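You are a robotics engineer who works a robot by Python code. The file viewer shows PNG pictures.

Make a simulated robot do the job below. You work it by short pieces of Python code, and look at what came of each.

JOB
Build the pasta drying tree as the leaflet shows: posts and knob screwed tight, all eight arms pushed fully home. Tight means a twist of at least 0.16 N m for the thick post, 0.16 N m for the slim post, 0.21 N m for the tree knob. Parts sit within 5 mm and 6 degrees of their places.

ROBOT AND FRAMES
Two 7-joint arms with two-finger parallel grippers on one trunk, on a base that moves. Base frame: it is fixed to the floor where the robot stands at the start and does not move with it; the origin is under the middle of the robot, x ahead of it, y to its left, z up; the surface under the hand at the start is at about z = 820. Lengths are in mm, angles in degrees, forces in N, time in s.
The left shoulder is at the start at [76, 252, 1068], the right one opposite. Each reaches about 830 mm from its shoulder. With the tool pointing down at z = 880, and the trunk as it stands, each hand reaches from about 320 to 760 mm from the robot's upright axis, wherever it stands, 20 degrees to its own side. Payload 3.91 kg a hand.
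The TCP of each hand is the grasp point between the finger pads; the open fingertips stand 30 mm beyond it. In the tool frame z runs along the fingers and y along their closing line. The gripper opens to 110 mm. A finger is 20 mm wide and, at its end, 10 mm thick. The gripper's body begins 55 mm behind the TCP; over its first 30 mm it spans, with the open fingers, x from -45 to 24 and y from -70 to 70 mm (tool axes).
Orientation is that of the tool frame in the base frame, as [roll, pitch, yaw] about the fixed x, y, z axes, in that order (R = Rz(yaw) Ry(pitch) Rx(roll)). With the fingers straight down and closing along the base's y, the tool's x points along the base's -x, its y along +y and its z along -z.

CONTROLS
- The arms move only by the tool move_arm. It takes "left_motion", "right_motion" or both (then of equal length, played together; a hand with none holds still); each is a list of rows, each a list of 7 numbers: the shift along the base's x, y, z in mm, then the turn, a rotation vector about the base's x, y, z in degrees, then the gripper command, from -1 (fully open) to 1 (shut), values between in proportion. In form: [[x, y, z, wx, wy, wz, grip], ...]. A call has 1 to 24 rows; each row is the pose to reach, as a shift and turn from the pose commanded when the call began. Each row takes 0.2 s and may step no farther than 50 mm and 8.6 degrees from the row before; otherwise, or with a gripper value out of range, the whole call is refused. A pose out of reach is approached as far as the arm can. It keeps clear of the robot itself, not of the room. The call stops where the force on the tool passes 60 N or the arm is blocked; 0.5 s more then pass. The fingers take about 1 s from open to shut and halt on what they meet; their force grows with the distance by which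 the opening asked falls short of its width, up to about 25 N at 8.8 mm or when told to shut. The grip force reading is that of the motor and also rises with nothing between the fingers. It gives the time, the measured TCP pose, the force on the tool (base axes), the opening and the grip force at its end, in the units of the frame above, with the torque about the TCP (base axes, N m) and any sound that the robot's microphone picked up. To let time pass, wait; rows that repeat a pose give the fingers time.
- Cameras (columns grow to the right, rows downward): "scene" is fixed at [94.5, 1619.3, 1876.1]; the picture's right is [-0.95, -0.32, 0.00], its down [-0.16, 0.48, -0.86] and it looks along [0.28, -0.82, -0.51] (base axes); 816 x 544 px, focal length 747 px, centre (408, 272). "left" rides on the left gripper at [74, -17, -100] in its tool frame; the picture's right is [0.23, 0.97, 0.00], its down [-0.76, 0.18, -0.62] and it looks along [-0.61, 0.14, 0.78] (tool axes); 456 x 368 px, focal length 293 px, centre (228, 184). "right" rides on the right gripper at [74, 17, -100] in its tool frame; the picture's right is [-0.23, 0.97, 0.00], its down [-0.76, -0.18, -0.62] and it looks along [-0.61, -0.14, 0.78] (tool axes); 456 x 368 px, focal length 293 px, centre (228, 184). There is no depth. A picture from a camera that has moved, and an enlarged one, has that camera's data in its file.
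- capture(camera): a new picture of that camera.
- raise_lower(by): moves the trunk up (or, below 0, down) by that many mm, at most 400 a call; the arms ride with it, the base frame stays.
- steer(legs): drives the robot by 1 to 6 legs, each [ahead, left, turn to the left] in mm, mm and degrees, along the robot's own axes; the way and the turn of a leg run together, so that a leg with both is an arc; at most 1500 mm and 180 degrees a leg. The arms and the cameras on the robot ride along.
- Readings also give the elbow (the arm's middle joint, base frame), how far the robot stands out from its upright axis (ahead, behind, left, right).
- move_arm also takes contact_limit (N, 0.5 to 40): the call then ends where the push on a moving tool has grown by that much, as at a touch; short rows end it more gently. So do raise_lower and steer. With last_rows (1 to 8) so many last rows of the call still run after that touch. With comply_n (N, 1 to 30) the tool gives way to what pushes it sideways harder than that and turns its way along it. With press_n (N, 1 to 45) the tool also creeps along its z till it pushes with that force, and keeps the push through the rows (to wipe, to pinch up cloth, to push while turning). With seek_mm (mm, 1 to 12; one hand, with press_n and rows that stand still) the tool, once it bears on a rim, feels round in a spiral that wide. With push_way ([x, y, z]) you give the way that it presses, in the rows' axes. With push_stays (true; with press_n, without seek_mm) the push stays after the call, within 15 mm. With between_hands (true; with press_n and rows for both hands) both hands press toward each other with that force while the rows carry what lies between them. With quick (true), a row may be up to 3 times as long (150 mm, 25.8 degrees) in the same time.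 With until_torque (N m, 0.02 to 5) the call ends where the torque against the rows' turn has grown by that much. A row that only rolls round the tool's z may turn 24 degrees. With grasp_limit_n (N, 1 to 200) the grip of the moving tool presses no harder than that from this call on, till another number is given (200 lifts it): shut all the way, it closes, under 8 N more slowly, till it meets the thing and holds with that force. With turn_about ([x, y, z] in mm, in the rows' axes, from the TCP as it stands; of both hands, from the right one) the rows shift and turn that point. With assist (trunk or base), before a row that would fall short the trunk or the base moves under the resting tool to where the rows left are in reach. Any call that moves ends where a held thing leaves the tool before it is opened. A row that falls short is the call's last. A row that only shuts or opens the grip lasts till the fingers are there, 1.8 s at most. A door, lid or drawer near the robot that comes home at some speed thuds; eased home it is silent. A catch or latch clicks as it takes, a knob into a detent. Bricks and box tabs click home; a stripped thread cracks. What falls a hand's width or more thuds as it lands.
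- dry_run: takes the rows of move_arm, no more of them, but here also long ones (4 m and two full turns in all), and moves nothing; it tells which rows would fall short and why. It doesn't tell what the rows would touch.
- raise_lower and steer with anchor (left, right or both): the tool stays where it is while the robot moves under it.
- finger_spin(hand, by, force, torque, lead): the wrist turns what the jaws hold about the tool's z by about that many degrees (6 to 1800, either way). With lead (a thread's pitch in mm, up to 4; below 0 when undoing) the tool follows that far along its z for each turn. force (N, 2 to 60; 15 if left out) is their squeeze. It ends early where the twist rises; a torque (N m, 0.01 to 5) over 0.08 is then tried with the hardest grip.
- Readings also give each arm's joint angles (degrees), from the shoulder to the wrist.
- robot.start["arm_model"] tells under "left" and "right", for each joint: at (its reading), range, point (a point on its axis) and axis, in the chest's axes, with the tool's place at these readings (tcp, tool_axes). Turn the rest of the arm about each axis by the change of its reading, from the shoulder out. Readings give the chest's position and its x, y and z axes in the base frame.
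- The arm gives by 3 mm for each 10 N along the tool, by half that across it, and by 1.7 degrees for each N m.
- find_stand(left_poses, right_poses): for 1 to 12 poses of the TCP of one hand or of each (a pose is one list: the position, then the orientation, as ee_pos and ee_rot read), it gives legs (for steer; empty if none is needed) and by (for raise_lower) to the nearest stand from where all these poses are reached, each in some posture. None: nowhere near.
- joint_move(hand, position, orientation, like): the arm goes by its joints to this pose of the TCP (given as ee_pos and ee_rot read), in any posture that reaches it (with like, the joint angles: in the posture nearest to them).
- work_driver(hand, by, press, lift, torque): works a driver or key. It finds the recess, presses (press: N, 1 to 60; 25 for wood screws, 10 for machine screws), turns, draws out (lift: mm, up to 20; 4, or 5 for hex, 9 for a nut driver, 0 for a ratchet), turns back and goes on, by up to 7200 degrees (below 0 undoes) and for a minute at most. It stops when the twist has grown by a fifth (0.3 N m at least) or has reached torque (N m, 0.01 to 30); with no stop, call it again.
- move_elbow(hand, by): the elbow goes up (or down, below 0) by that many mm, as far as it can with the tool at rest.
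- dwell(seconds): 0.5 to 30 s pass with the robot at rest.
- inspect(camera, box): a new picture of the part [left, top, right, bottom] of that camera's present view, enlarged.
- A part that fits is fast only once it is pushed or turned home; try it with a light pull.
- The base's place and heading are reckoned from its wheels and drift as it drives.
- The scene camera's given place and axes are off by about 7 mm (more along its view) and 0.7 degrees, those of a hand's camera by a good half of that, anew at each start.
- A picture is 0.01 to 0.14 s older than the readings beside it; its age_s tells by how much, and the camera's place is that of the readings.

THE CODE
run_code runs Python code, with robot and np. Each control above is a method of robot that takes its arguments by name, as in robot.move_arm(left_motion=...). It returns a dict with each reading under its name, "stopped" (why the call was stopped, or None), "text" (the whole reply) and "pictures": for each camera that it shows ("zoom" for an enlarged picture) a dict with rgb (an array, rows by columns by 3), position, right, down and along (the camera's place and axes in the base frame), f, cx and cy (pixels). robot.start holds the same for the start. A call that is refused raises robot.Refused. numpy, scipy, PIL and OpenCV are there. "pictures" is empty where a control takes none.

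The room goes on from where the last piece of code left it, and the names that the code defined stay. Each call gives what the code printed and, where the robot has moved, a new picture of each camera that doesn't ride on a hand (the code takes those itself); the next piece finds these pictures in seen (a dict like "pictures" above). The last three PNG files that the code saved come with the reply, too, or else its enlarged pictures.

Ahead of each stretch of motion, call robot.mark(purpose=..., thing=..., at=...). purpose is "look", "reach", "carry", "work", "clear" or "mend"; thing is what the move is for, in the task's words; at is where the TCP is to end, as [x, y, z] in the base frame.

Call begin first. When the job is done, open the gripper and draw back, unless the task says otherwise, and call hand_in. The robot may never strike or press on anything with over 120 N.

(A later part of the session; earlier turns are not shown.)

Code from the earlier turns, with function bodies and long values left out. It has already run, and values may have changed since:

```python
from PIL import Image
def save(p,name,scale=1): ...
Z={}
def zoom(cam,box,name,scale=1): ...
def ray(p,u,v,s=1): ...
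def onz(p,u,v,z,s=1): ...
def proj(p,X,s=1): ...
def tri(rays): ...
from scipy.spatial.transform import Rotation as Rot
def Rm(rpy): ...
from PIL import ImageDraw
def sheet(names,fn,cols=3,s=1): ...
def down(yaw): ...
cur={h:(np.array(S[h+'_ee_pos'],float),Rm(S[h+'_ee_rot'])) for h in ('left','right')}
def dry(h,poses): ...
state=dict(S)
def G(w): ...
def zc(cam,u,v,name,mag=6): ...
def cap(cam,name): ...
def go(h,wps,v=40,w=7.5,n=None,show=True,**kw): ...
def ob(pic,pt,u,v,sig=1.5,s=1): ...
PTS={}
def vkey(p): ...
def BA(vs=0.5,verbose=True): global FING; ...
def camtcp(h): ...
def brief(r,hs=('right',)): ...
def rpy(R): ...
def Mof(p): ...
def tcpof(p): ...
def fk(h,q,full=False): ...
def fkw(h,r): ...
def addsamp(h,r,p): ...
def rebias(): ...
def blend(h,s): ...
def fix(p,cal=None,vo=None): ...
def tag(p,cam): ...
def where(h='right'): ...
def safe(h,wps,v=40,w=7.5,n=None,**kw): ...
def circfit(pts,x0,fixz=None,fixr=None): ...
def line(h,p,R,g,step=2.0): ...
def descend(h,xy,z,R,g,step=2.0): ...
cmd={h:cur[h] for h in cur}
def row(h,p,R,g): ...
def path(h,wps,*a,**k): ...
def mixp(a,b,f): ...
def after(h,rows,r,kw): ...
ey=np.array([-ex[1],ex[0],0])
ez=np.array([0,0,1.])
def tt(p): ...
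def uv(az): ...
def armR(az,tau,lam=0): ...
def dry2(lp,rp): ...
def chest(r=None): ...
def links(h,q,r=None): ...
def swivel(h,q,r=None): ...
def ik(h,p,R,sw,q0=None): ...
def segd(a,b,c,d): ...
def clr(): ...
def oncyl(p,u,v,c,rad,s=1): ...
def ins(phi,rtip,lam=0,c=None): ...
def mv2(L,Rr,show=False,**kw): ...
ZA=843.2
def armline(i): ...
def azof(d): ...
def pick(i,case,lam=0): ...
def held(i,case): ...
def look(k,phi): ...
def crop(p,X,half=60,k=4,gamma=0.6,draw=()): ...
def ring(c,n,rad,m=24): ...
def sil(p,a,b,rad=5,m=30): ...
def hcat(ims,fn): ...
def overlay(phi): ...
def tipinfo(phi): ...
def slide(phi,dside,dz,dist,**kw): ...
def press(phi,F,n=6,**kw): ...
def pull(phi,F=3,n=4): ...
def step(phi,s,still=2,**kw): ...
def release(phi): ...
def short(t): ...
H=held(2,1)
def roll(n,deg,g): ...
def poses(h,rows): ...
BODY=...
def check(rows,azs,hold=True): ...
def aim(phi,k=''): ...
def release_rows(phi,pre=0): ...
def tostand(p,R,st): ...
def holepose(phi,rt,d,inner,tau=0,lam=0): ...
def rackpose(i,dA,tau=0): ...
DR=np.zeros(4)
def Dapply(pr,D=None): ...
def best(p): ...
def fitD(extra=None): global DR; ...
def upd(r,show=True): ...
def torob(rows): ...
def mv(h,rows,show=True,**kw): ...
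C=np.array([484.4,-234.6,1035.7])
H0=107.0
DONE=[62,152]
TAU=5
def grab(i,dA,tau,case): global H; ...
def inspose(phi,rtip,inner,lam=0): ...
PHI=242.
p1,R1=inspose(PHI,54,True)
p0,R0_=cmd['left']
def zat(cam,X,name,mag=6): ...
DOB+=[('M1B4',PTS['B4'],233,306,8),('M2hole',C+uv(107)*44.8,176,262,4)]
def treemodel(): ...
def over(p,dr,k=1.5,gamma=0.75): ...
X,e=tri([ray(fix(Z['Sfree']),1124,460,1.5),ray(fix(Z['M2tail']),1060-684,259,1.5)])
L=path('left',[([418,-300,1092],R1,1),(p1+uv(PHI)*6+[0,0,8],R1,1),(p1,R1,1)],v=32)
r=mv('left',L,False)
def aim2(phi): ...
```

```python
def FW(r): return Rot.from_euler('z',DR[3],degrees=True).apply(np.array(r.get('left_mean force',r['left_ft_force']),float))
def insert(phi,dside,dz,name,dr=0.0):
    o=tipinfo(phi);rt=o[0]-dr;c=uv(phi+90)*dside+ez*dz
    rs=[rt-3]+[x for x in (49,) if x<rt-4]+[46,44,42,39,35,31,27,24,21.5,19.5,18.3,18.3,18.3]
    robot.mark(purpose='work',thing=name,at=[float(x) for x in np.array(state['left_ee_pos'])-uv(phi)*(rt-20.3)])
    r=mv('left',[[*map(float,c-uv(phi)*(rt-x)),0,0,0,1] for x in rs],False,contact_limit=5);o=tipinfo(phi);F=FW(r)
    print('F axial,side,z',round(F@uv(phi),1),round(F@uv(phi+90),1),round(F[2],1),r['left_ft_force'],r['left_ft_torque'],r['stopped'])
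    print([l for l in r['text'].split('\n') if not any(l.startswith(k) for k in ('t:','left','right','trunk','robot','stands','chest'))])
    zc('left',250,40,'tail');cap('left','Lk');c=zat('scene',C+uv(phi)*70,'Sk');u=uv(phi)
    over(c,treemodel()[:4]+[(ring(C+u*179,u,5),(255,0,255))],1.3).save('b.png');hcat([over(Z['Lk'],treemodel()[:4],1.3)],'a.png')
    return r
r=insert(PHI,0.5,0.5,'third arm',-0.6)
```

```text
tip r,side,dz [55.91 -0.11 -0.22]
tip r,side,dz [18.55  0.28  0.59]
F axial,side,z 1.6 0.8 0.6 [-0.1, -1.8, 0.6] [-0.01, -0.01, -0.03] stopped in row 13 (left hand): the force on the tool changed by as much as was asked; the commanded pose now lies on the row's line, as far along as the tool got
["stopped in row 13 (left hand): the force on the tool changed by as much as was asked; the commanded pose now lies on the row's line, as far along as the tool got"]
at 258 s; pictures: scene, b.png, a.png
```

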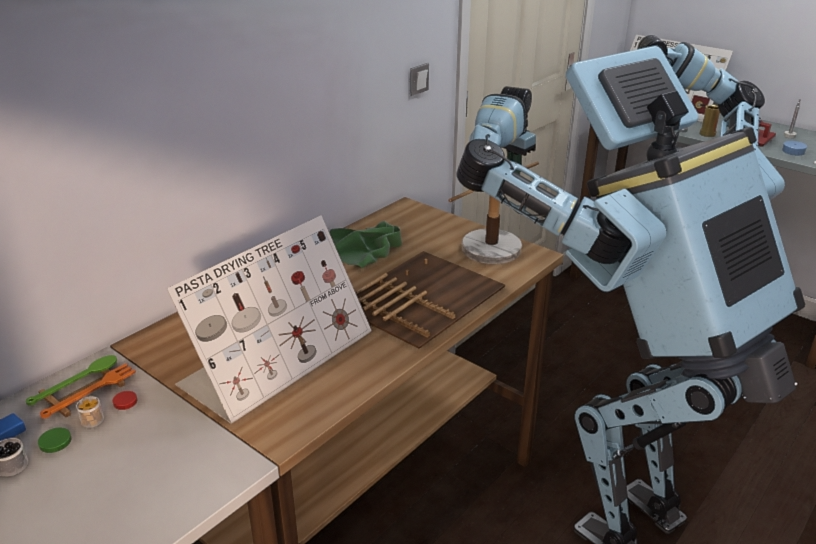

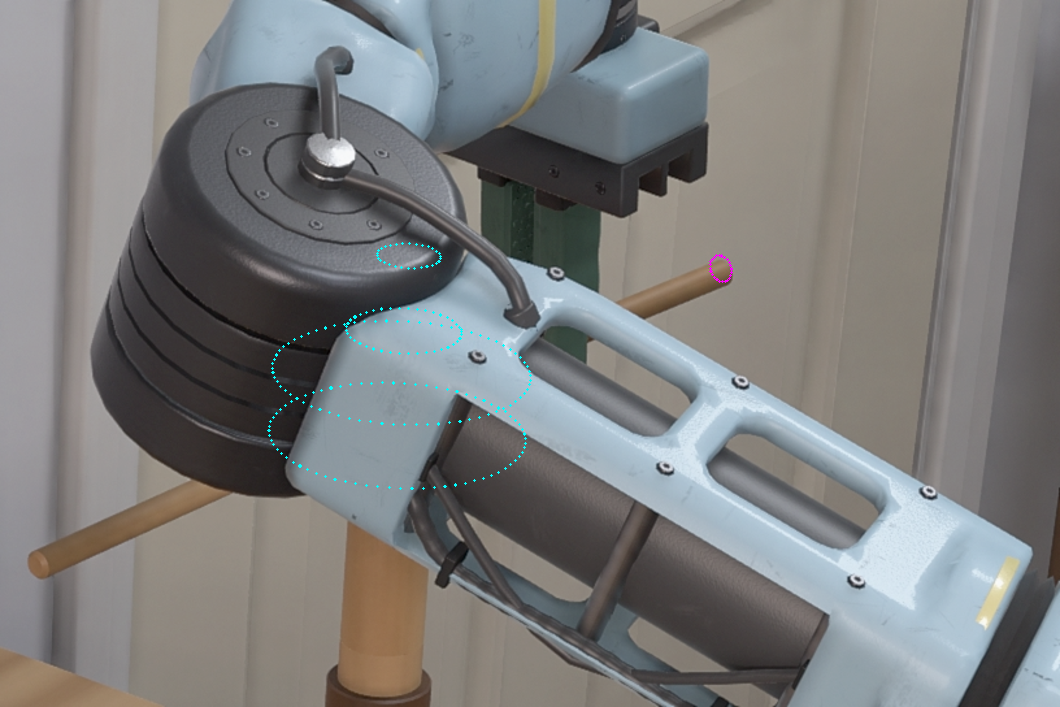

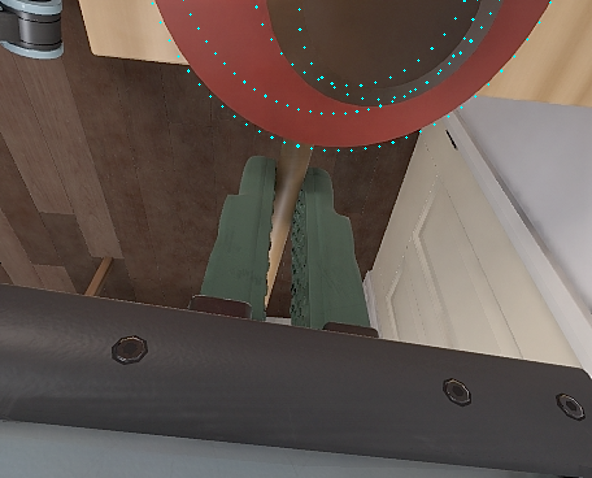

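```python
def check(rows,azs,hold=True,need=(8,8,2,12,8)):
    out=[]
    for t,R in poses('left',rows):
        tip=t+R@H['tip'];tail=tip-R@H['ax']*160;B=t+BODY@R.T
        da=min([segd(tip,tail,C+uv(a)*45,C+uv(a)*181) for a in azs])-10 if hold else 99
        db=min([np.linalg.norm(B[:,None]-(C+uv(a)*np.linspace(45,181,40)[:,None])[None],axis=2).min() for a in azs])-5
        def cyl(P):
            rr=np.linalg.norm(P[:,:2]-C[:2],axis=1);z=P[:,2]-C[2]
            return np.minimum(np.maximum(rr-45,np.abs(z)-12),np.maximum(rr-20,z-56)).min()
        dh=cyl(tip+(tail-tip)*np.linspace(0,1,30)[:,None])-3 if hold else 99
        T_=np.array([tt(b) for b in np.r_[B,[tip,tail] if hold else B[:1]]]);dl=np.maximum(475-T_[:,1],(526+(T_[:,2]-824)*.575-T_[:,0])*.867).min()
        out.append([da,db,dh,dl,cyl(B)])
    m=np.min(out,0);print('least gaps: arm-arms, hand-arms, arm-hub, leaflet, hand-hub',m.round(),np.argmin(out,0),len(rows));assert (m>=need).all()
def leave_and_fetch(phi,name,nxt,i,dA,tau,via):
    t,R=cmd['left'];up=-R[:,2]
    robot.mark(purpose='clear',thing=name,at=[float(x) for x in np.array(state['left_ee_pos'])+up*40])
    r=mv('left',[[0,0,0,0,0,0,G(26)]],False)
    p,Rp=rackpose(i,dA,tau);t,R=cmd['left']
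    robot.mark(purpose='reach',thing=nxt,at=[float(x) for x in p])
    wps=[(t+up*42+uv(phi)*4,R,G(26))]+[(q,mixp((t,R),(p,Rp),f)[1],G(26)) for q,f in via]+[(p+[0,-8,80],Rp,G(22)),(p+[0,0,40],Rp,G(22))]
    L=path('left',wps,v=42,w=8);check(L,DONE,False);DONE.append(phi);check(L[2:],DONE,False)
    r=mv('left',L,False);where('left');print(r['left_elbow'],r['stopped'])
def carry(phi,inner,name,via,lam=0):
    p1,R1=inspose(phi,53,inner,lam);p0,R0_=cmd['left']
    robot.mark(purpose='carry',thing=name,at=[float(x) for x in p1])
    L=path('left',[(p0+[0,0,30],R0_,1)]+[(q,mixp((p0,R0_),(p1,R1),f)[1],1) for q,f in via]+[(p1+uv(phi)*12+[0,0,32],R1,1),(p1+uv(phi)*7+[0,0,5],R1,1)],v=42,w=8)
    L.append([float(x) for x in row('left',p1,R1,1)])
    check(L,DONE);r=mv('left',L,False);brief(r,('left',));where('left');print(r['left_elbow'])
leave_and_fetch(242,'third arm','fourth arm',4,105,5,[([425,-240,1110],.1),([480,-40,1105],.5),([550,80,1050],.8)])
c=zat('scene',C,'S3arms',5.5);over(c,treemodel()[:4]+treemodel()[12:],1.6).save('c.png')
grab(4,105,5,2)
PHI=332.
carry(PHI,True,'fourth arm',[([635,60,1070],.35),([625,-120,1095],.7)])
aim2(PHI)
```

```text
least gaps: arm-arms, hand-arms, arm-hub, leaflet, hand-hub [99. 39. 99. 55. 16.] [ 0  3  0 16  2] 17
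least gaps: arm-arms, hand-arms, arm-hub, leaflet, hand-hub [99. 39. 99. 55. 16.] [ 0  1  0 14  0] 15
left [619.76 181.14 901.77] [179.97   5.28  69.45]
[361.2, 328.0, 1072.4] None
least gaps: arm-arms, hand-arms, arm-hub, leaflet, hand-hub [ 99. 220.  99.  55. 353.] [0 0 0 0 1] 5
t: 263.9
left_ee_pos: [624.3, 169.3, 866.2]
left_ee_rot: [179.9, 5.4, 68.4]
left_ft_force: [0.9, -0.4, 0.5]
left_mean force: [0.15, -0.36, -0.03]
left_ft_torque: [0.04, -0.01, 0.0]
left_grip_width: 8.7
left_grasp_force: 24.7
left_joint angles: [121.0, 93.6, -91.8, 92.9, 95.1, -86.3, -78.4]
left joints allow a turn about the tool's z of: [90.0, -250.0]
left [619.05 179.64 864.08] [179.97   5.29  69.46]
held {'tip': array([56.47,  0.3 , 15.74]), 'ax': array([ 1.  ,  0.  , -0.09])}
least gaps: arm-arms, hand-arms, arm-hub, leaflet, hand-hub [34. 41.  5. 32. 36.] [10  8 16  0 16] 17
t: 267.8
left_ee_pos: [576.6, -295.1, 1059.4]
left_ee_rot: [179.9, 5.2, 151.0]
left_ft_force: [0.2, 0.9, -0.3]
left_ft_torque: [0.04, 0.03, 0.0]
left_grip_width: 8.7
left_grasp_force: 25.1
left_joint angles: [138.9, 27.5, -86.7, 70.9, 96.9, -102.0, 49.7]
left joints allow a turn about the tool's z of: [220.0, -120.0]
left [ 579.09 -284.97 1057.34] [179.98   5.16 152.11]
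[479.6, -3.7, 1161.4]
tip r,side,dz [52.43 -0.12  0.89]
tail side,dz 0.19 0.53
left px per mm r,side,z [array([-4.6, 17.2]), array([15.2,  4.1]), array([0.9, 4.3])]
scene px per mm r,side,z [array([-2.6, -1. ]), array([-2.3,  0.9]), array([ 0.2, -3.2])]
at 268 s; pictures: scene, c.png, a.png, b.png
```

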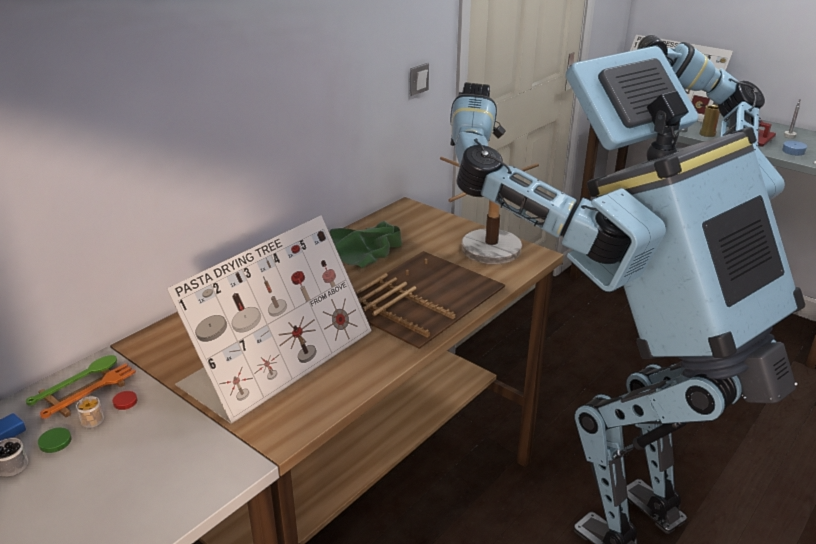

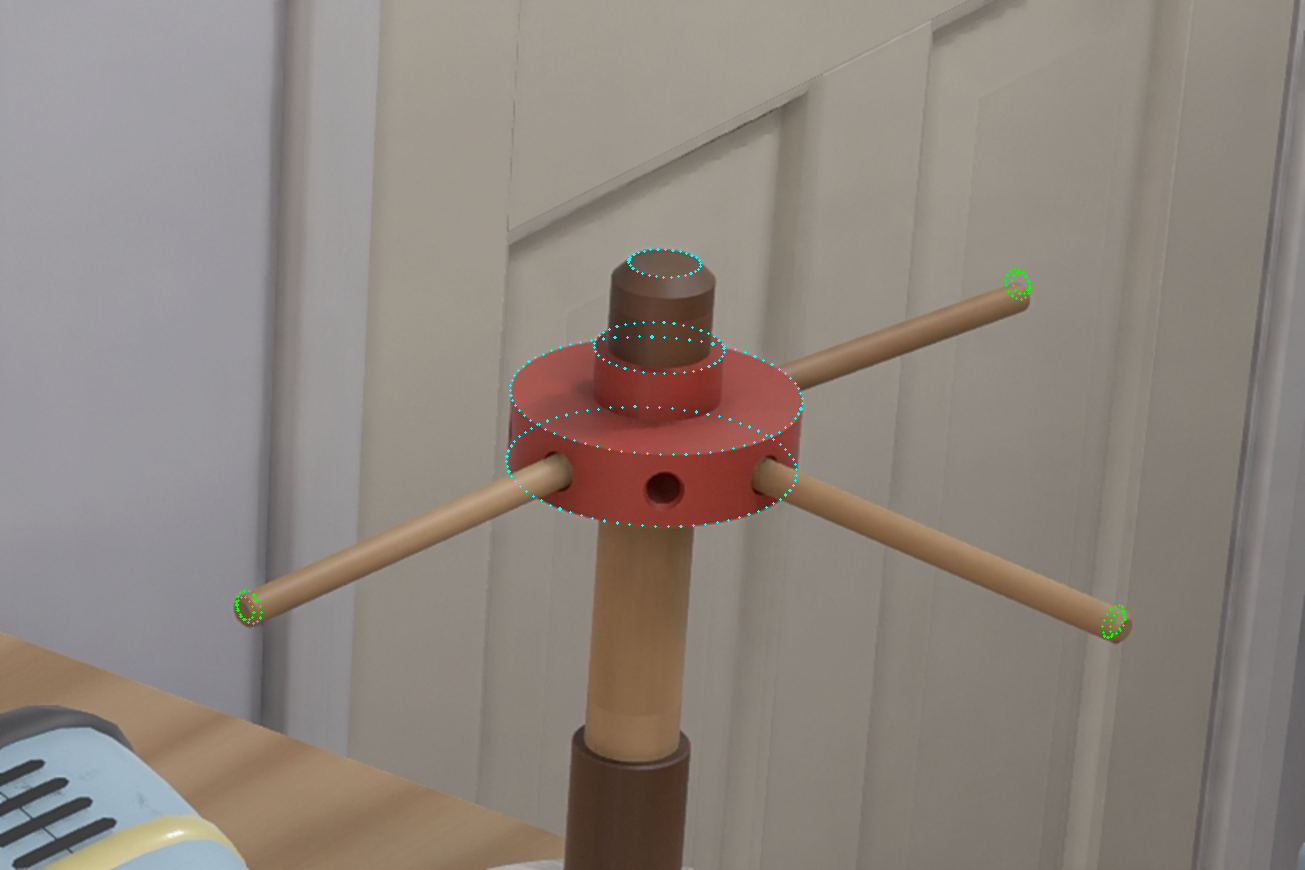

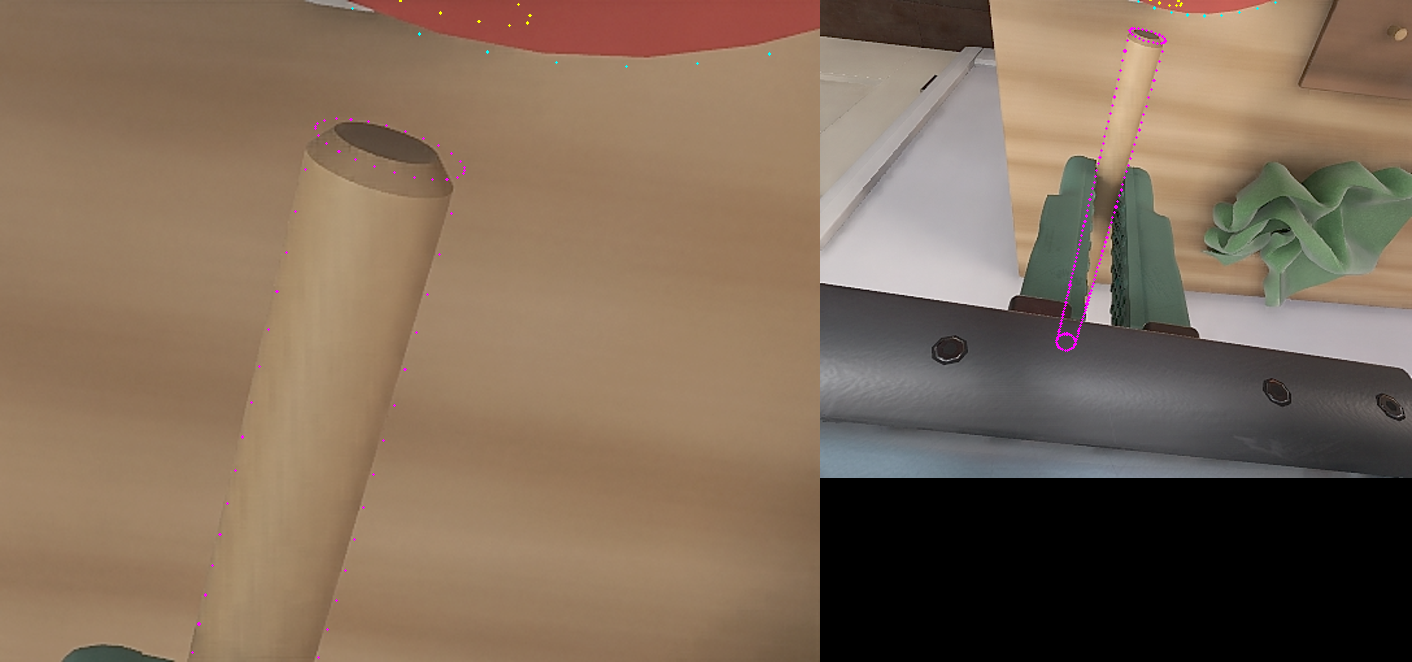

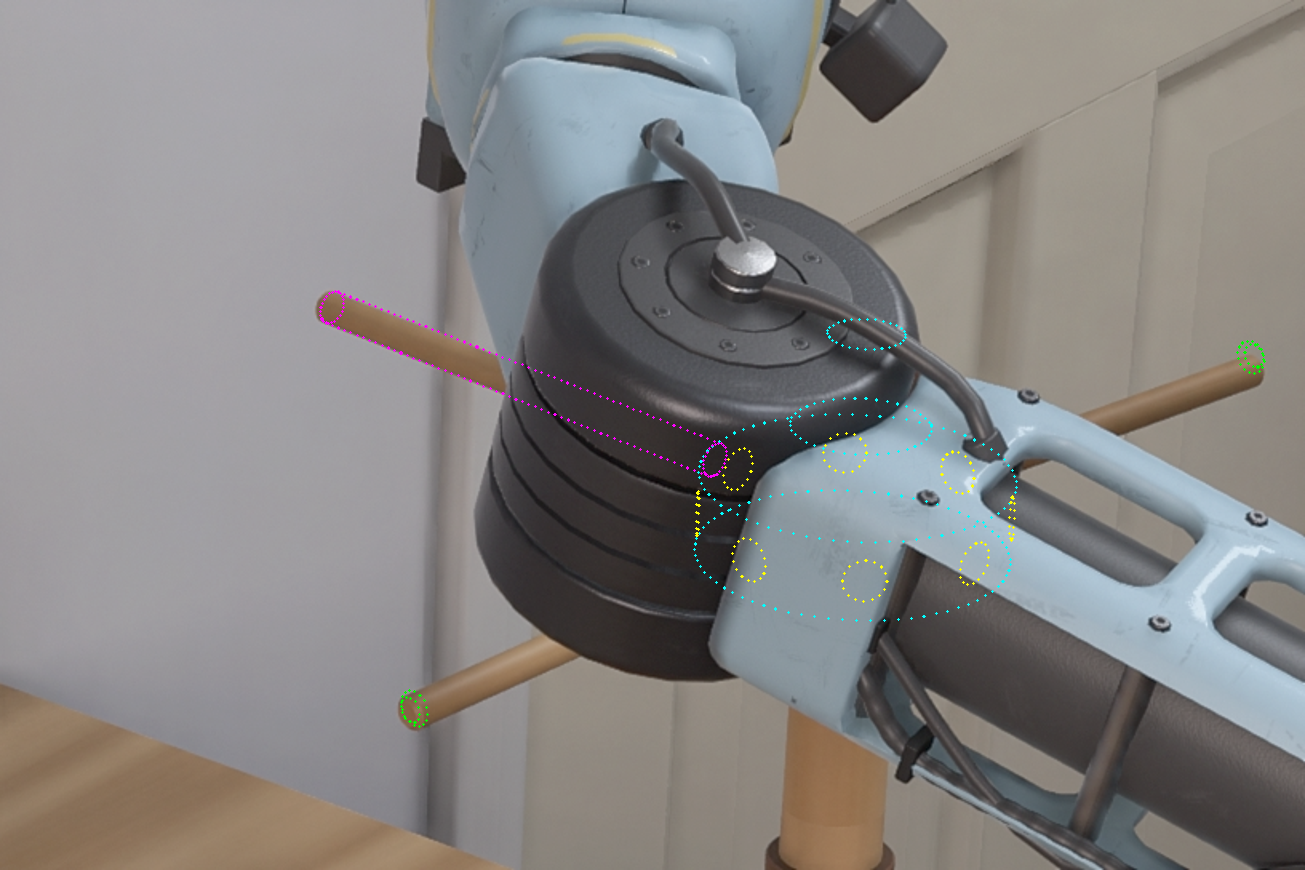

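```python
r=insert(PHI,0.2,-0.6,'fourth arm',-1.3)
```

```text
tip r,side,dz [52.43 -0.12  0.89]
tip r,side,dz [41.52 -0.35  0.29]
F axial,side,z 0.8 -0.1 0.4 [0.6, -0.5, 0.4] [0.02, 0.02, -0.04] stopped in row 7 (left hand): the force on the tool changed by as much as was asked; the commanded pose now lies on the row's line, as far along as the tool got
["stopped in row 7 (left hand): the force on the tool changed by as much as was asked; the commanded pose now lies on the row's line, as far along as the tool got"]
at 270 s; pictures: scene, b.png, a.png
```

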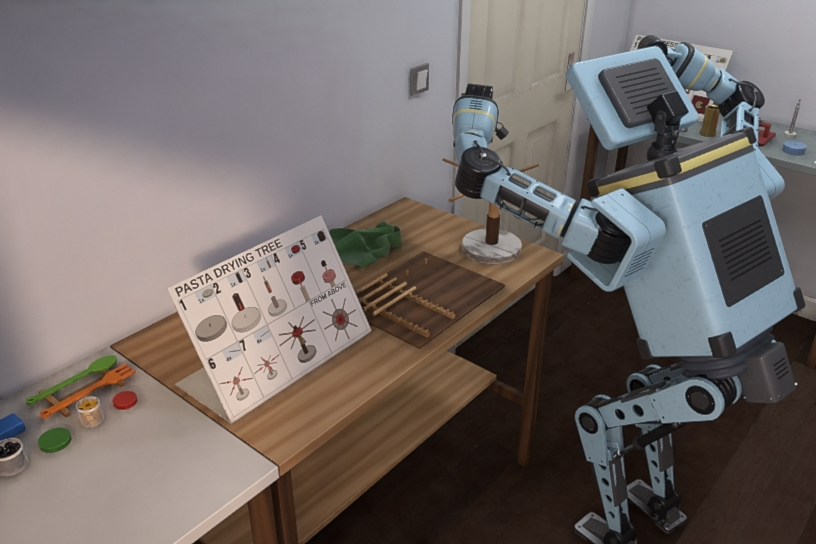

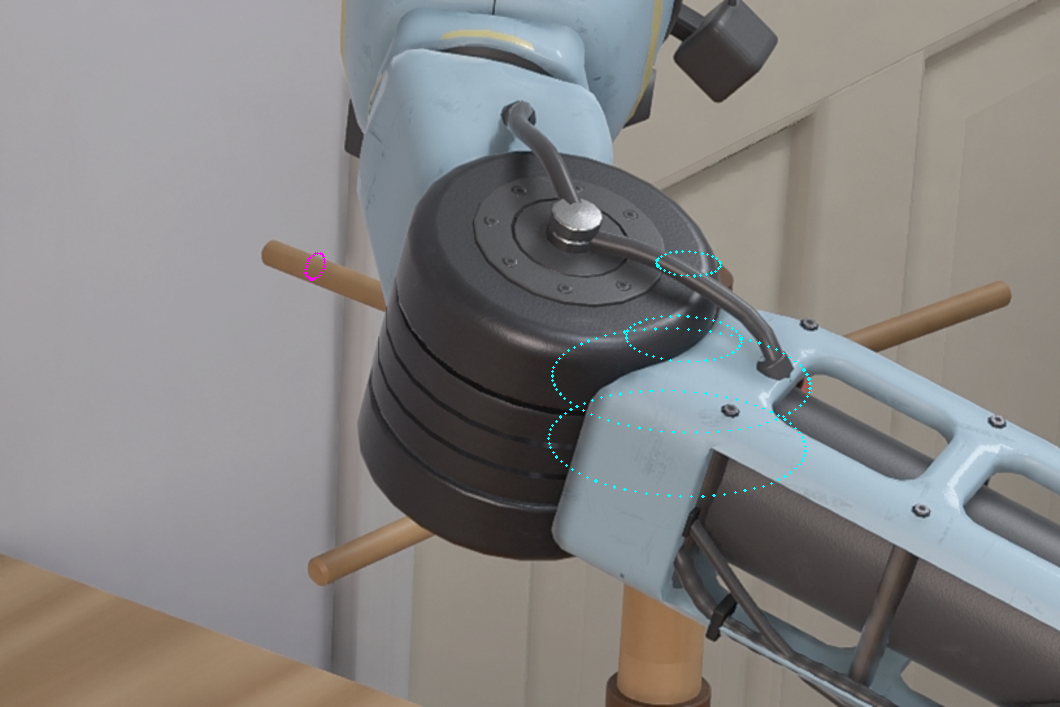

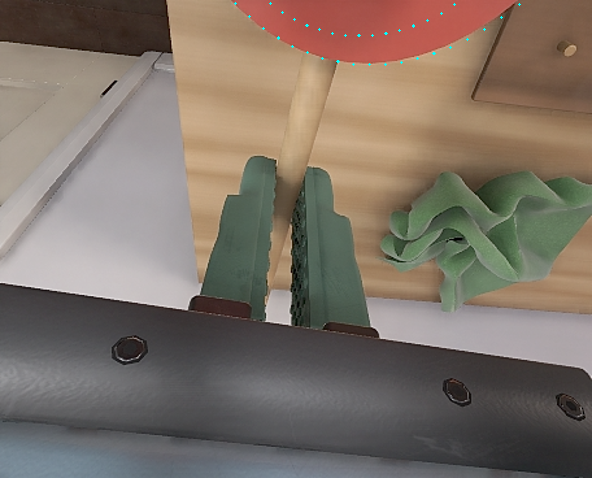

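```python
prev=(Z['Sk'],)
u=uv(PHI);rt=42.5
def drr(p): return [(ring(C+u*(rt+158.5),u,5),(255,0,255)),(sil(p,C+u*(rt+1.5),C+u*(rt+158.5),m=60),(255,0,255)),(ring(C+[0,0,12],ez,45,72),(0,255,255))]
p=Z['Sk'];crop(p,C+u*170,75,8,0.7,drr(p)).save('b.png')
a=zat('left',C+u*65,'Ltip',3);over(a,drr(a),2).save('a.png')
print(state['left_ee_rot'],state['left_ft_force'],state['left_ft_torque'])
```

```text
[180.0, 5.1, 151.0] [0.6, -0.5, 0.4] [0.02, 0.02, -0.04]
at 270 s; pictures: b.png, a.png
```

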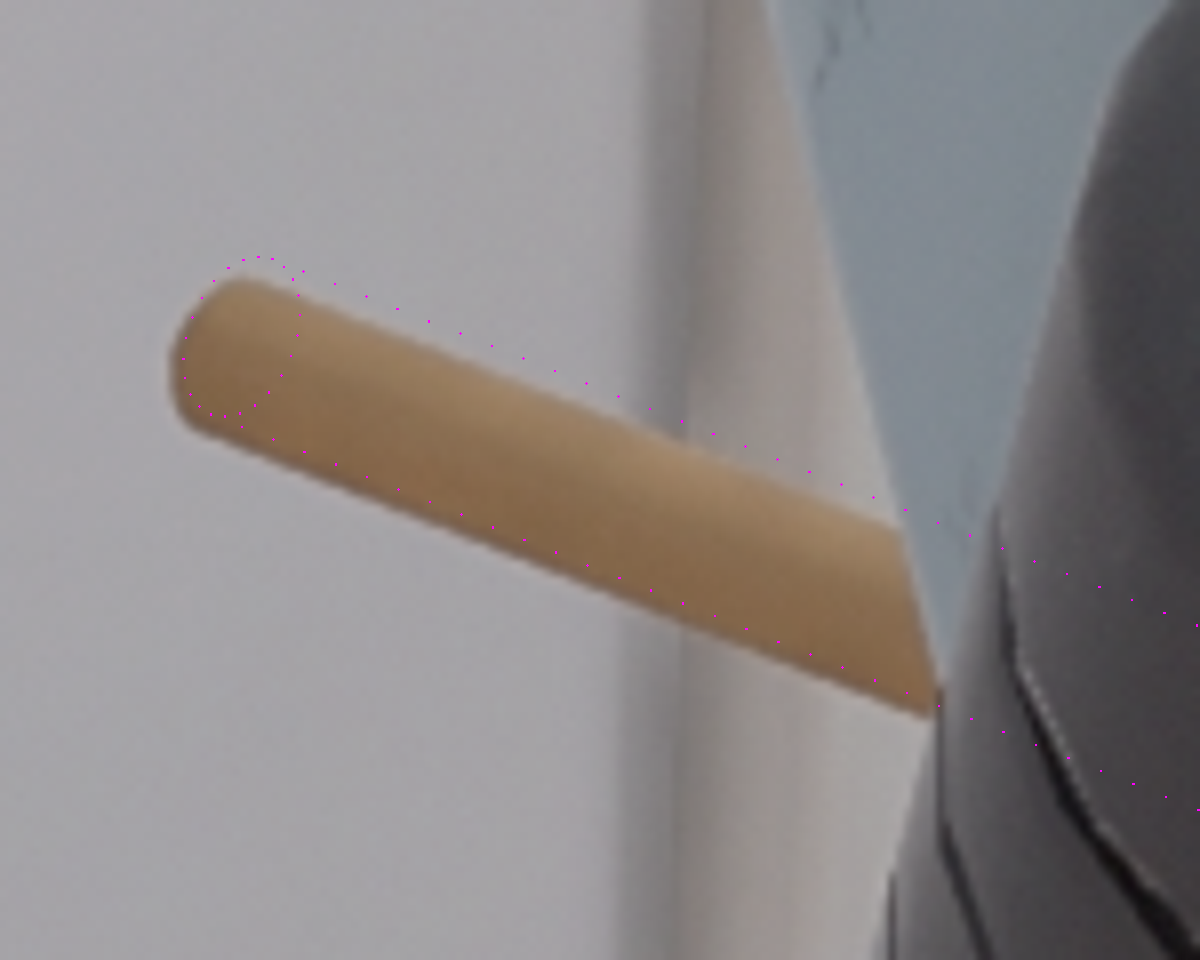

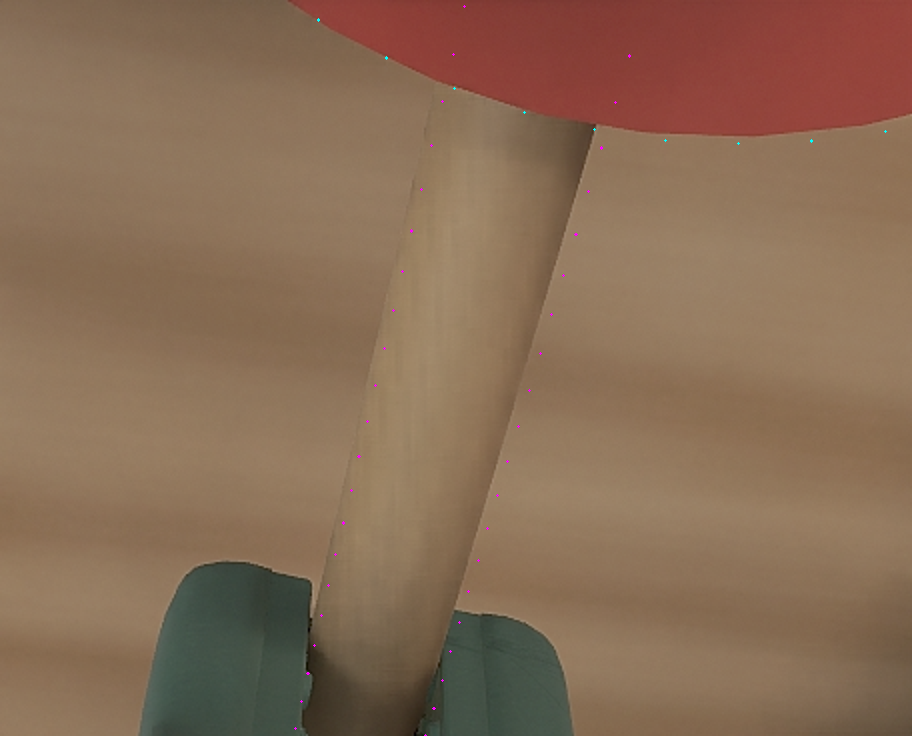

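```python
def insert(phi,dside,dz,name,dr=0.0):
    o=tipinfo(phi);rt=o[0]-dr;c=uv(phi+90)*dside+ez*dz
    r0=rt-3 if rt>50 else rt
    rs=[r0]+[x for x in (48,46,44.5,43,41.5,39,35,31,27,24,22,20.3,19,18.3,18.3) if x<r0-.8]
    robot.mark(purpose='work',thing=name,at=[float(x) for x in np.array(state['left_ee_pos'])-uv(phi)*(rt-20.3)])
    r=mv('left',[[*map(float,c-uv(phi)*(rt-x)),0,0,0,1] for x in rs],False,contact_limit=5);o=tipinfo(phi);F=FW(r)
    print('F axial,side,z',round(F@uv(phi),1),round(F@uv(phi+90),1),round(F[2],1),r['left_ft_force'],r['left_ft_torque'],len(rs))
    print([l for l in r['text'].split('\n') if not any(l.startswith(k) for k in ('t:','left','right','trunk','robot','stands','chest'))])
    cap('left','Lk');c=zat('scene',C+uv(phi)*70,'Sk');u=uv(phi)
    hcat([over(c,treemodel()[:4]+[(ring(C+u*179,u,5),(255,0,255))],1.1),over(Z['Lk'],treemodel()[:4],1.1)],'a.png')
    return r
r=insert(PHI,0.2,1.3,'fourth arm',-1.0)
```

```text
tip r,side,dz [41.52 -0.35  0.29]
tip r,side,dz [17.61 -0.16  1.01]
F axial,side,z 2.5 -1.0 -0.3 [1.7, -2.1, -0.3] [-0.07, -0.07, 0.04] 12
[]
at 272 s; pictures: scene, a.png
```

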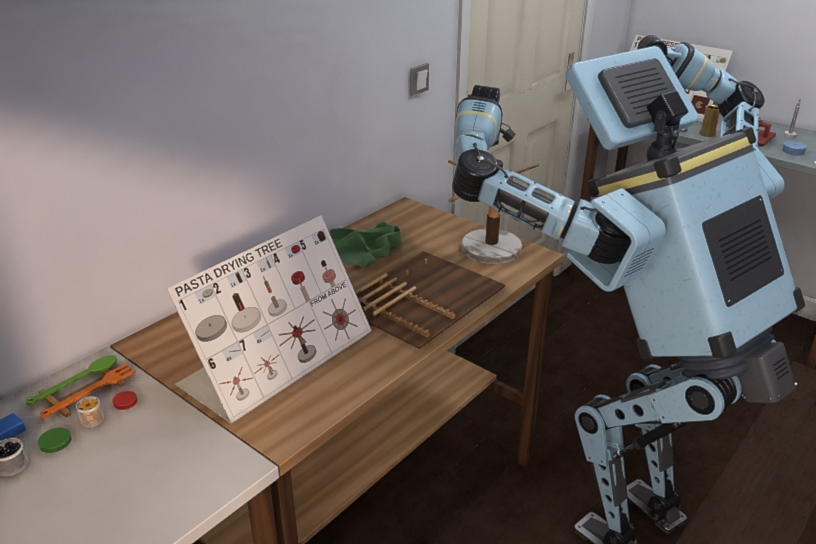

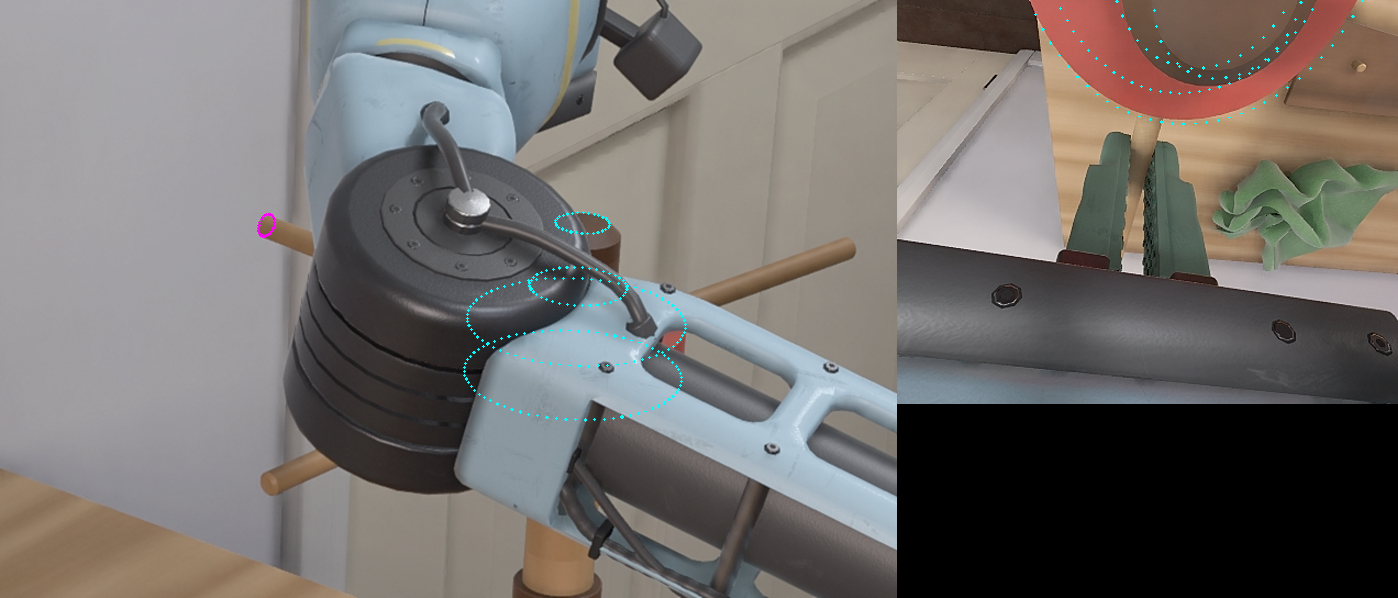

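```python
_ins=inspose
def inspose(*a,**k):
    p,R=_ins(*a,**k);return p+ez*1.1,R
leave_and_fetch(332,'fourth arm','fifth arm',5,105,5,[([600,-160,1105],.25),([630,30,1075],.7)])
c=zat('scene',C,'S4arms',5.5);over(c,treemodel()[:4]+treemodel()[12:],1.3).save('c.png')
grab(5,105,5,2)
zat('left',PTS['B6'],'M5B6');zat('left',PTS['A7']+ey*160,'M5B7');zat('left',PTS['A8']+ey*160,'M5B8')
PHI=287.
carry(PHI,True,'fifth arm',[([635,40,1070],.3),([585,-130,1098],.6),([550,-280,1095],.9)])
aim2(PHI)
```

```text
least gaps: arm-arms, hand-arms, arm-hub, leaflet, hand-hub [99. 27. 99. 51. 22.] [ 0  6  0 15  1] 16
least gaps: arm-arms, hand-arms, arm-hub, leaflet, hand-hub [99. 27. 99. 51. 26.] [ 0  4  0 13  0] 14
left [652.   169.26 903.94] [179.91   5.05  69.23]
[388.8, 309.1, 1070.7] None
least gaps: arm-arms, hand-arms, arm-hub, leaflet, hand-hub [ 99. 220.  99.  31. 354.] [0 0 0 3 0] 6
t: 278.1
left_ee_pos: [657.9, 158.8, 864.6]
left_ee_rot: [179.9, 5.0, 68.2]
left_ft_force: [-1.0, 1.0, 0.1]
left_mean force: [-0.33, 0.12, -0.03]
left_ft_torque: [0.0, -0.03, -0.04]
left_grip_width: 8.7
left_grasp_force: 24.7
left_joint angles: [122.4, 87.6, -92.9, 84.8, 95.2, -86.8, -80.6]
left joints allow a turn about the tool's z of: [90.0, -250.0]
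left [652.46 169.12 863.8 ] [179.97   4.99  69.24]
held {'tip': array([55.26, -0.22, 15.85]), 'ax': array([ 1.  , -0.  , -0.09])}
least gaps: arm-arms, hand-arms, arm-hub, leaflet, hand-hub [28. 20.  5. 32. 16.] [15  9 18  0 14] 19
t: 282.4
left_ee_pos: [511.8, -345.0, 1056.9]
left_ee_rot: [-179.8, 4.9, 106.1]
left_ft_force: [-0.9, 0.3, 0.6]
left_ft_torque: [-0.01, -0.04, 0.02]
left_grip_width: 8.7
left_grasp_force: 25.6
left_joint angles: [140.3, 21.8, -88.1, 73.8, 103.2, -98.2, 13.9]
left joints allow a turn about the tool's z of: [180.0, -160.0]
left [ 514.79 -336.26 1056.14] [-179.88    4.86  107.02]
[466.0, -33.0, 1171.7]
tip r,side,dz [52.39 -0.72 -0.05]
tail side,dz -0.68 -0.4
left px per mm r,side,z [array([-4.6, 17. ]), array([15.2,  4. ]), array([0.9, 4.4])]
scene px per mm r,side,z [array([-0.2, -1.4]), array([-3.4, -0.1]), array([ 0.2, -3.2])]
at 282 s; pictures: scene, c.png, a.png, b.png
```

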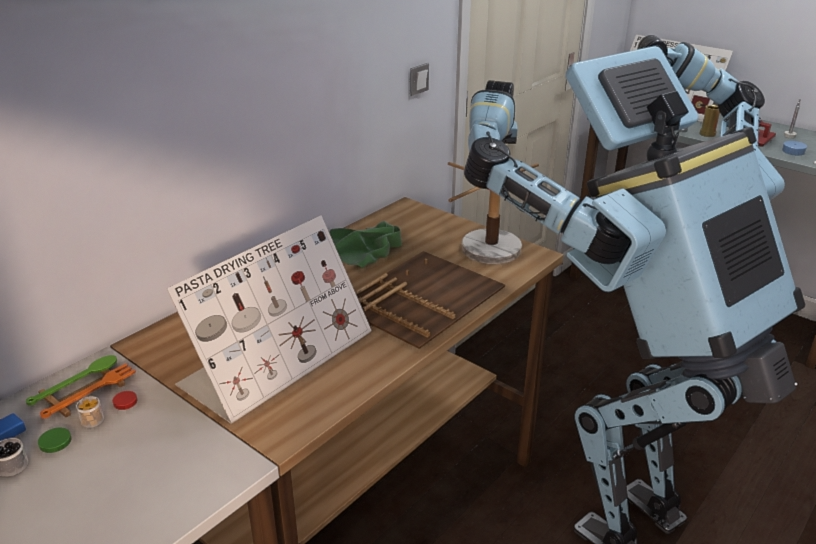

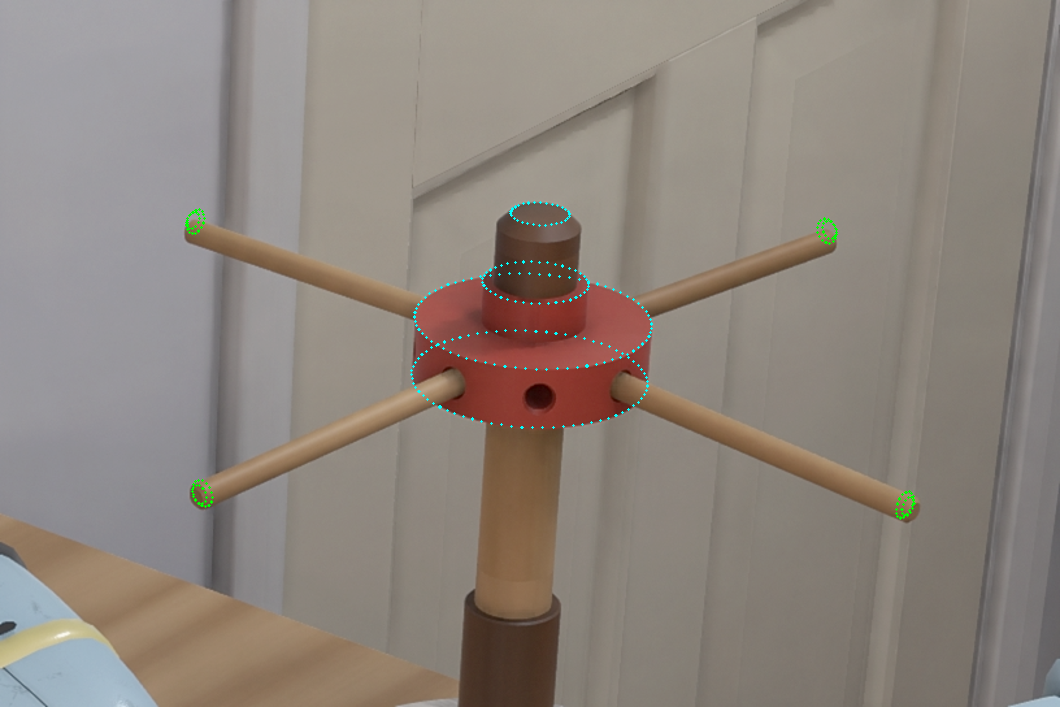

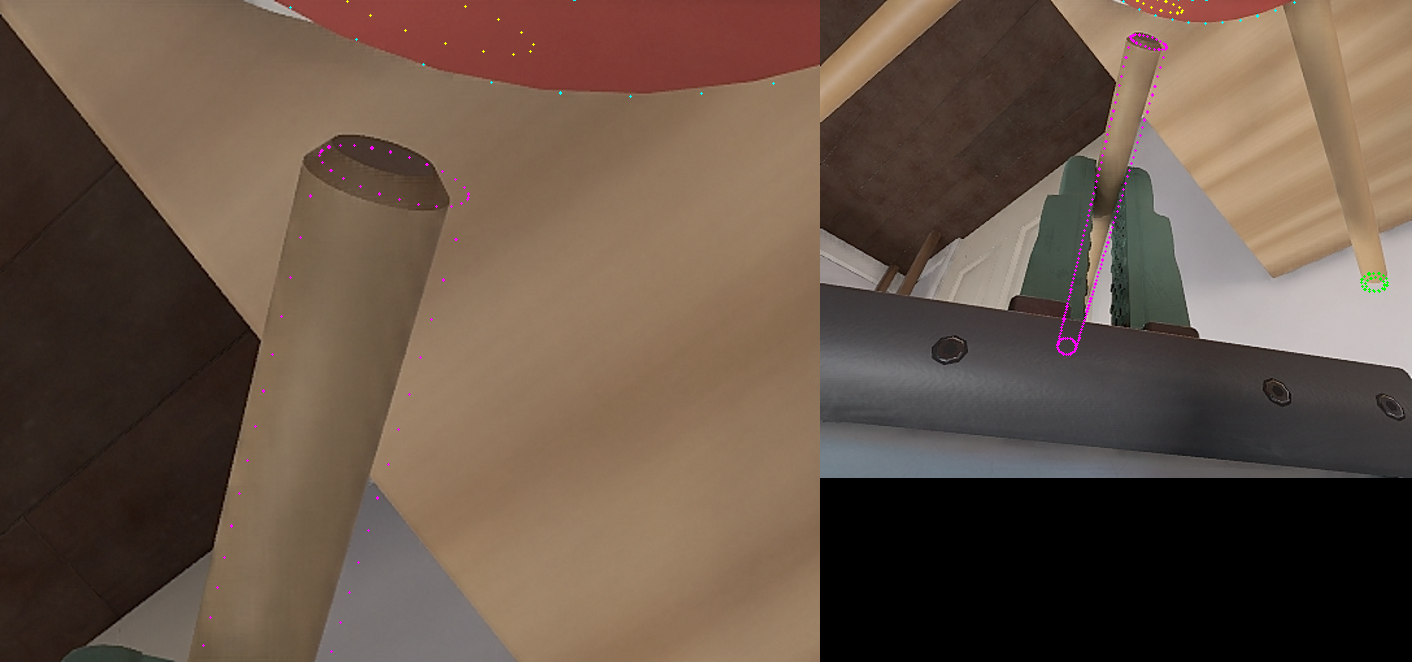

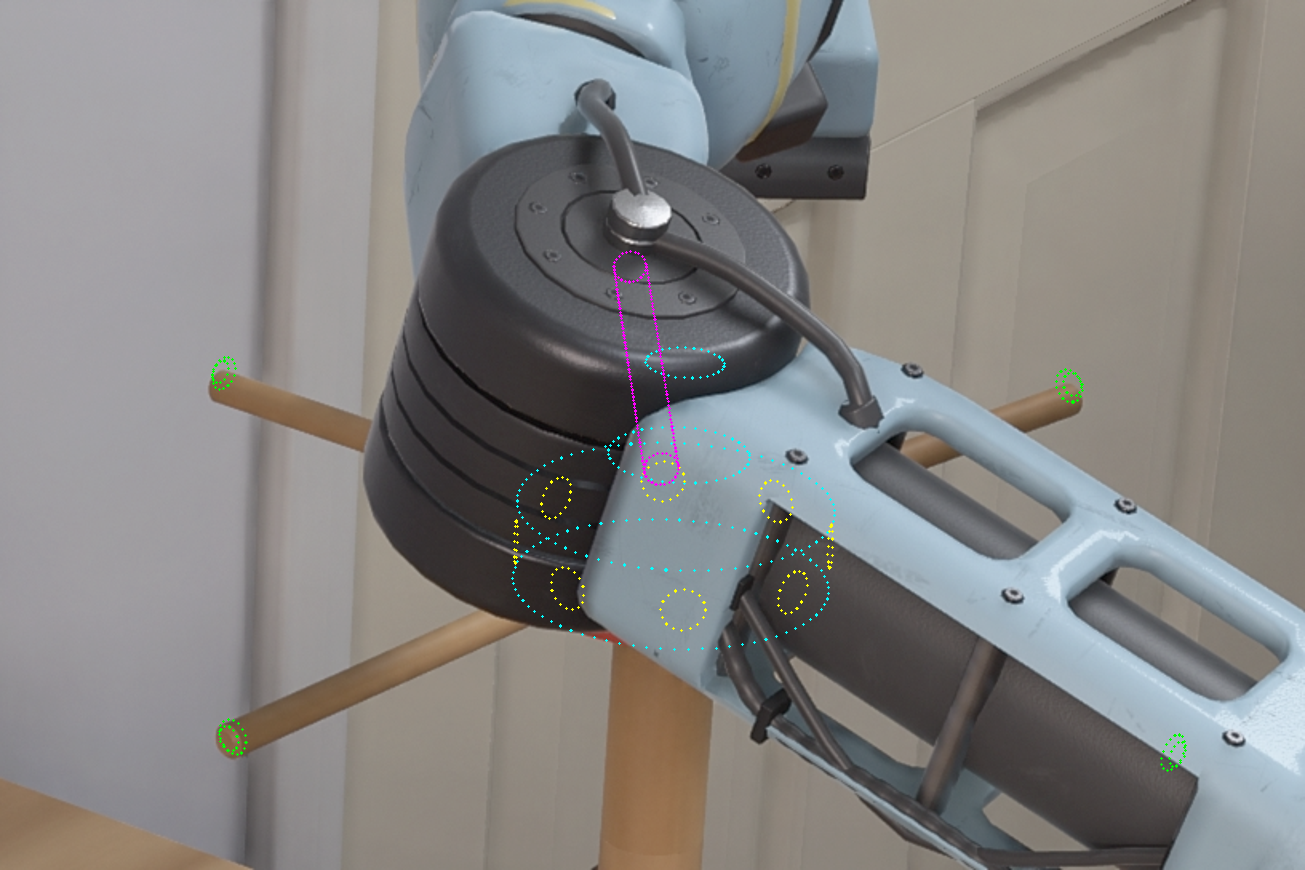

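```python
r=insert(PHI,0.9,0.9,'fifth arm',-0.4)
sheet(['M5B6','M5B7','M5B8'],'b.png')
```

```text
tip r,side,dz [52.39 -0.72 -0.05]
tip r,side,dz [19.02  0.96  1.46]
F axial,side,z 0.5 0.2 -1.0 [0.3, -0.4, -1.0] [0.04, 0.04, 0.03] 16
[]
at 286 s; pictures: scene, a.png, b.png
```

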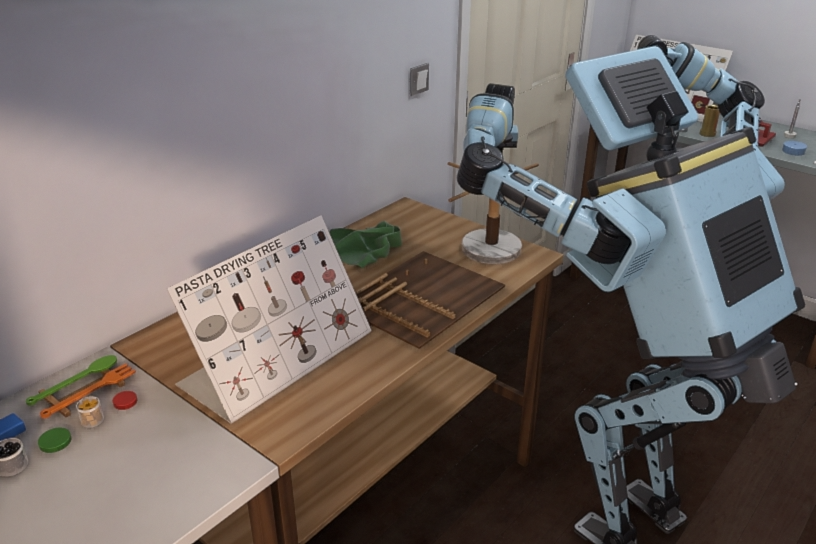

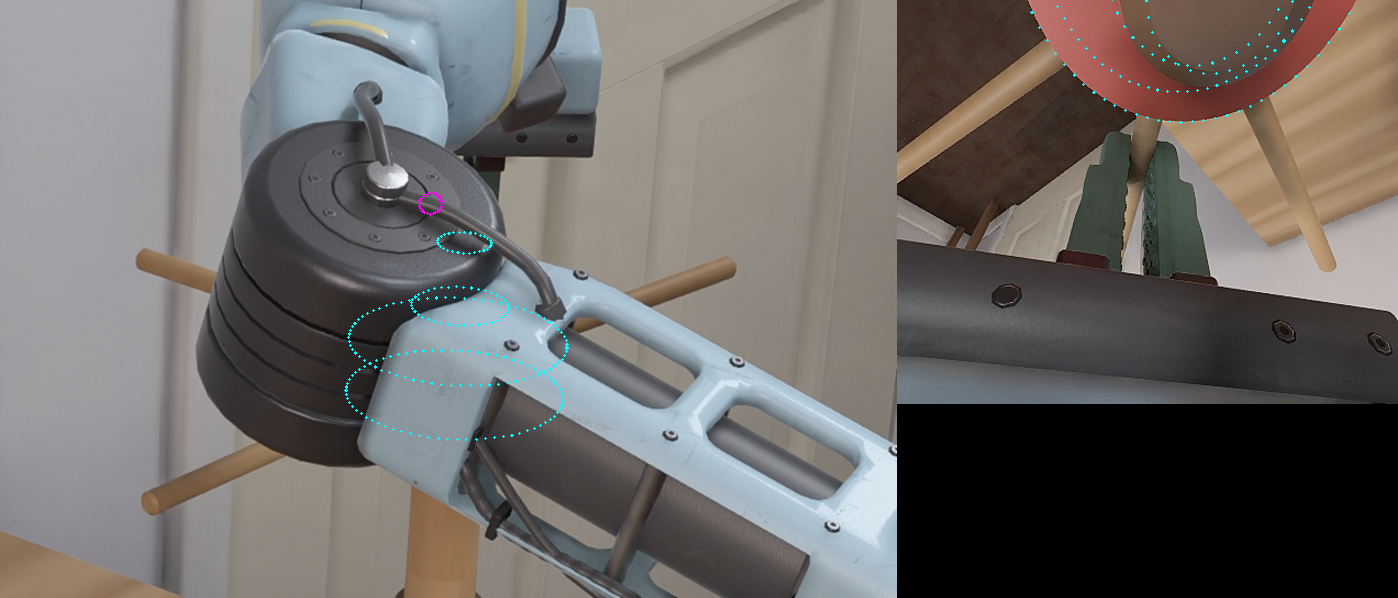

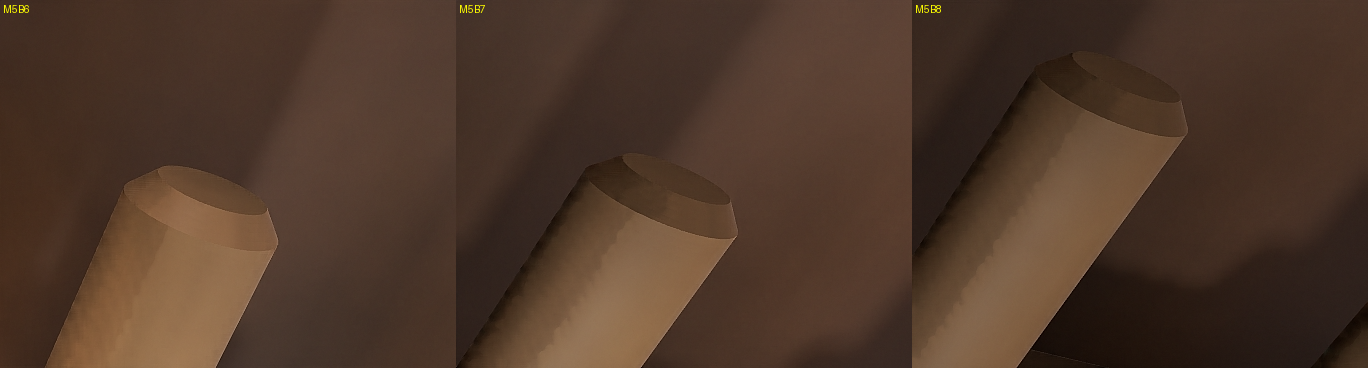

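```python
def nudge(phi,s):
    r=mv('left',[[*map(float,-uv(phi)*s),0,0,0,1]]*4,False);tipinfo(phi);F=FW(r);print('F axial,side,z',round(F@uv(phi),1),round(F@uv(phi+90),1),round(F[2],1),r['left_ft_force']);return F@uv(phi)
F=nudge(PHI,1.5)
PTS['B7']=onz(fix(Z['M5B7']),221,179,ZA);print(tt(onz(fix(Z['M5B6']),213,190,ZA)),tt(PTS['B6']),tt(PTS['B7']),tt(PTS['A7']))
```

```text
tip r,side,dz [18.84  1.04  1.46]
F axial,side,z 2.4 0.1 -0.1 [1.0, -2.8, 0.1]
[582.47 441.08 843.2 ] [583.26 441.67 843.28] [615.74 440.92 843.2 ] [615.8  280.81 843.85]
at 287 s; pictures: scene
```

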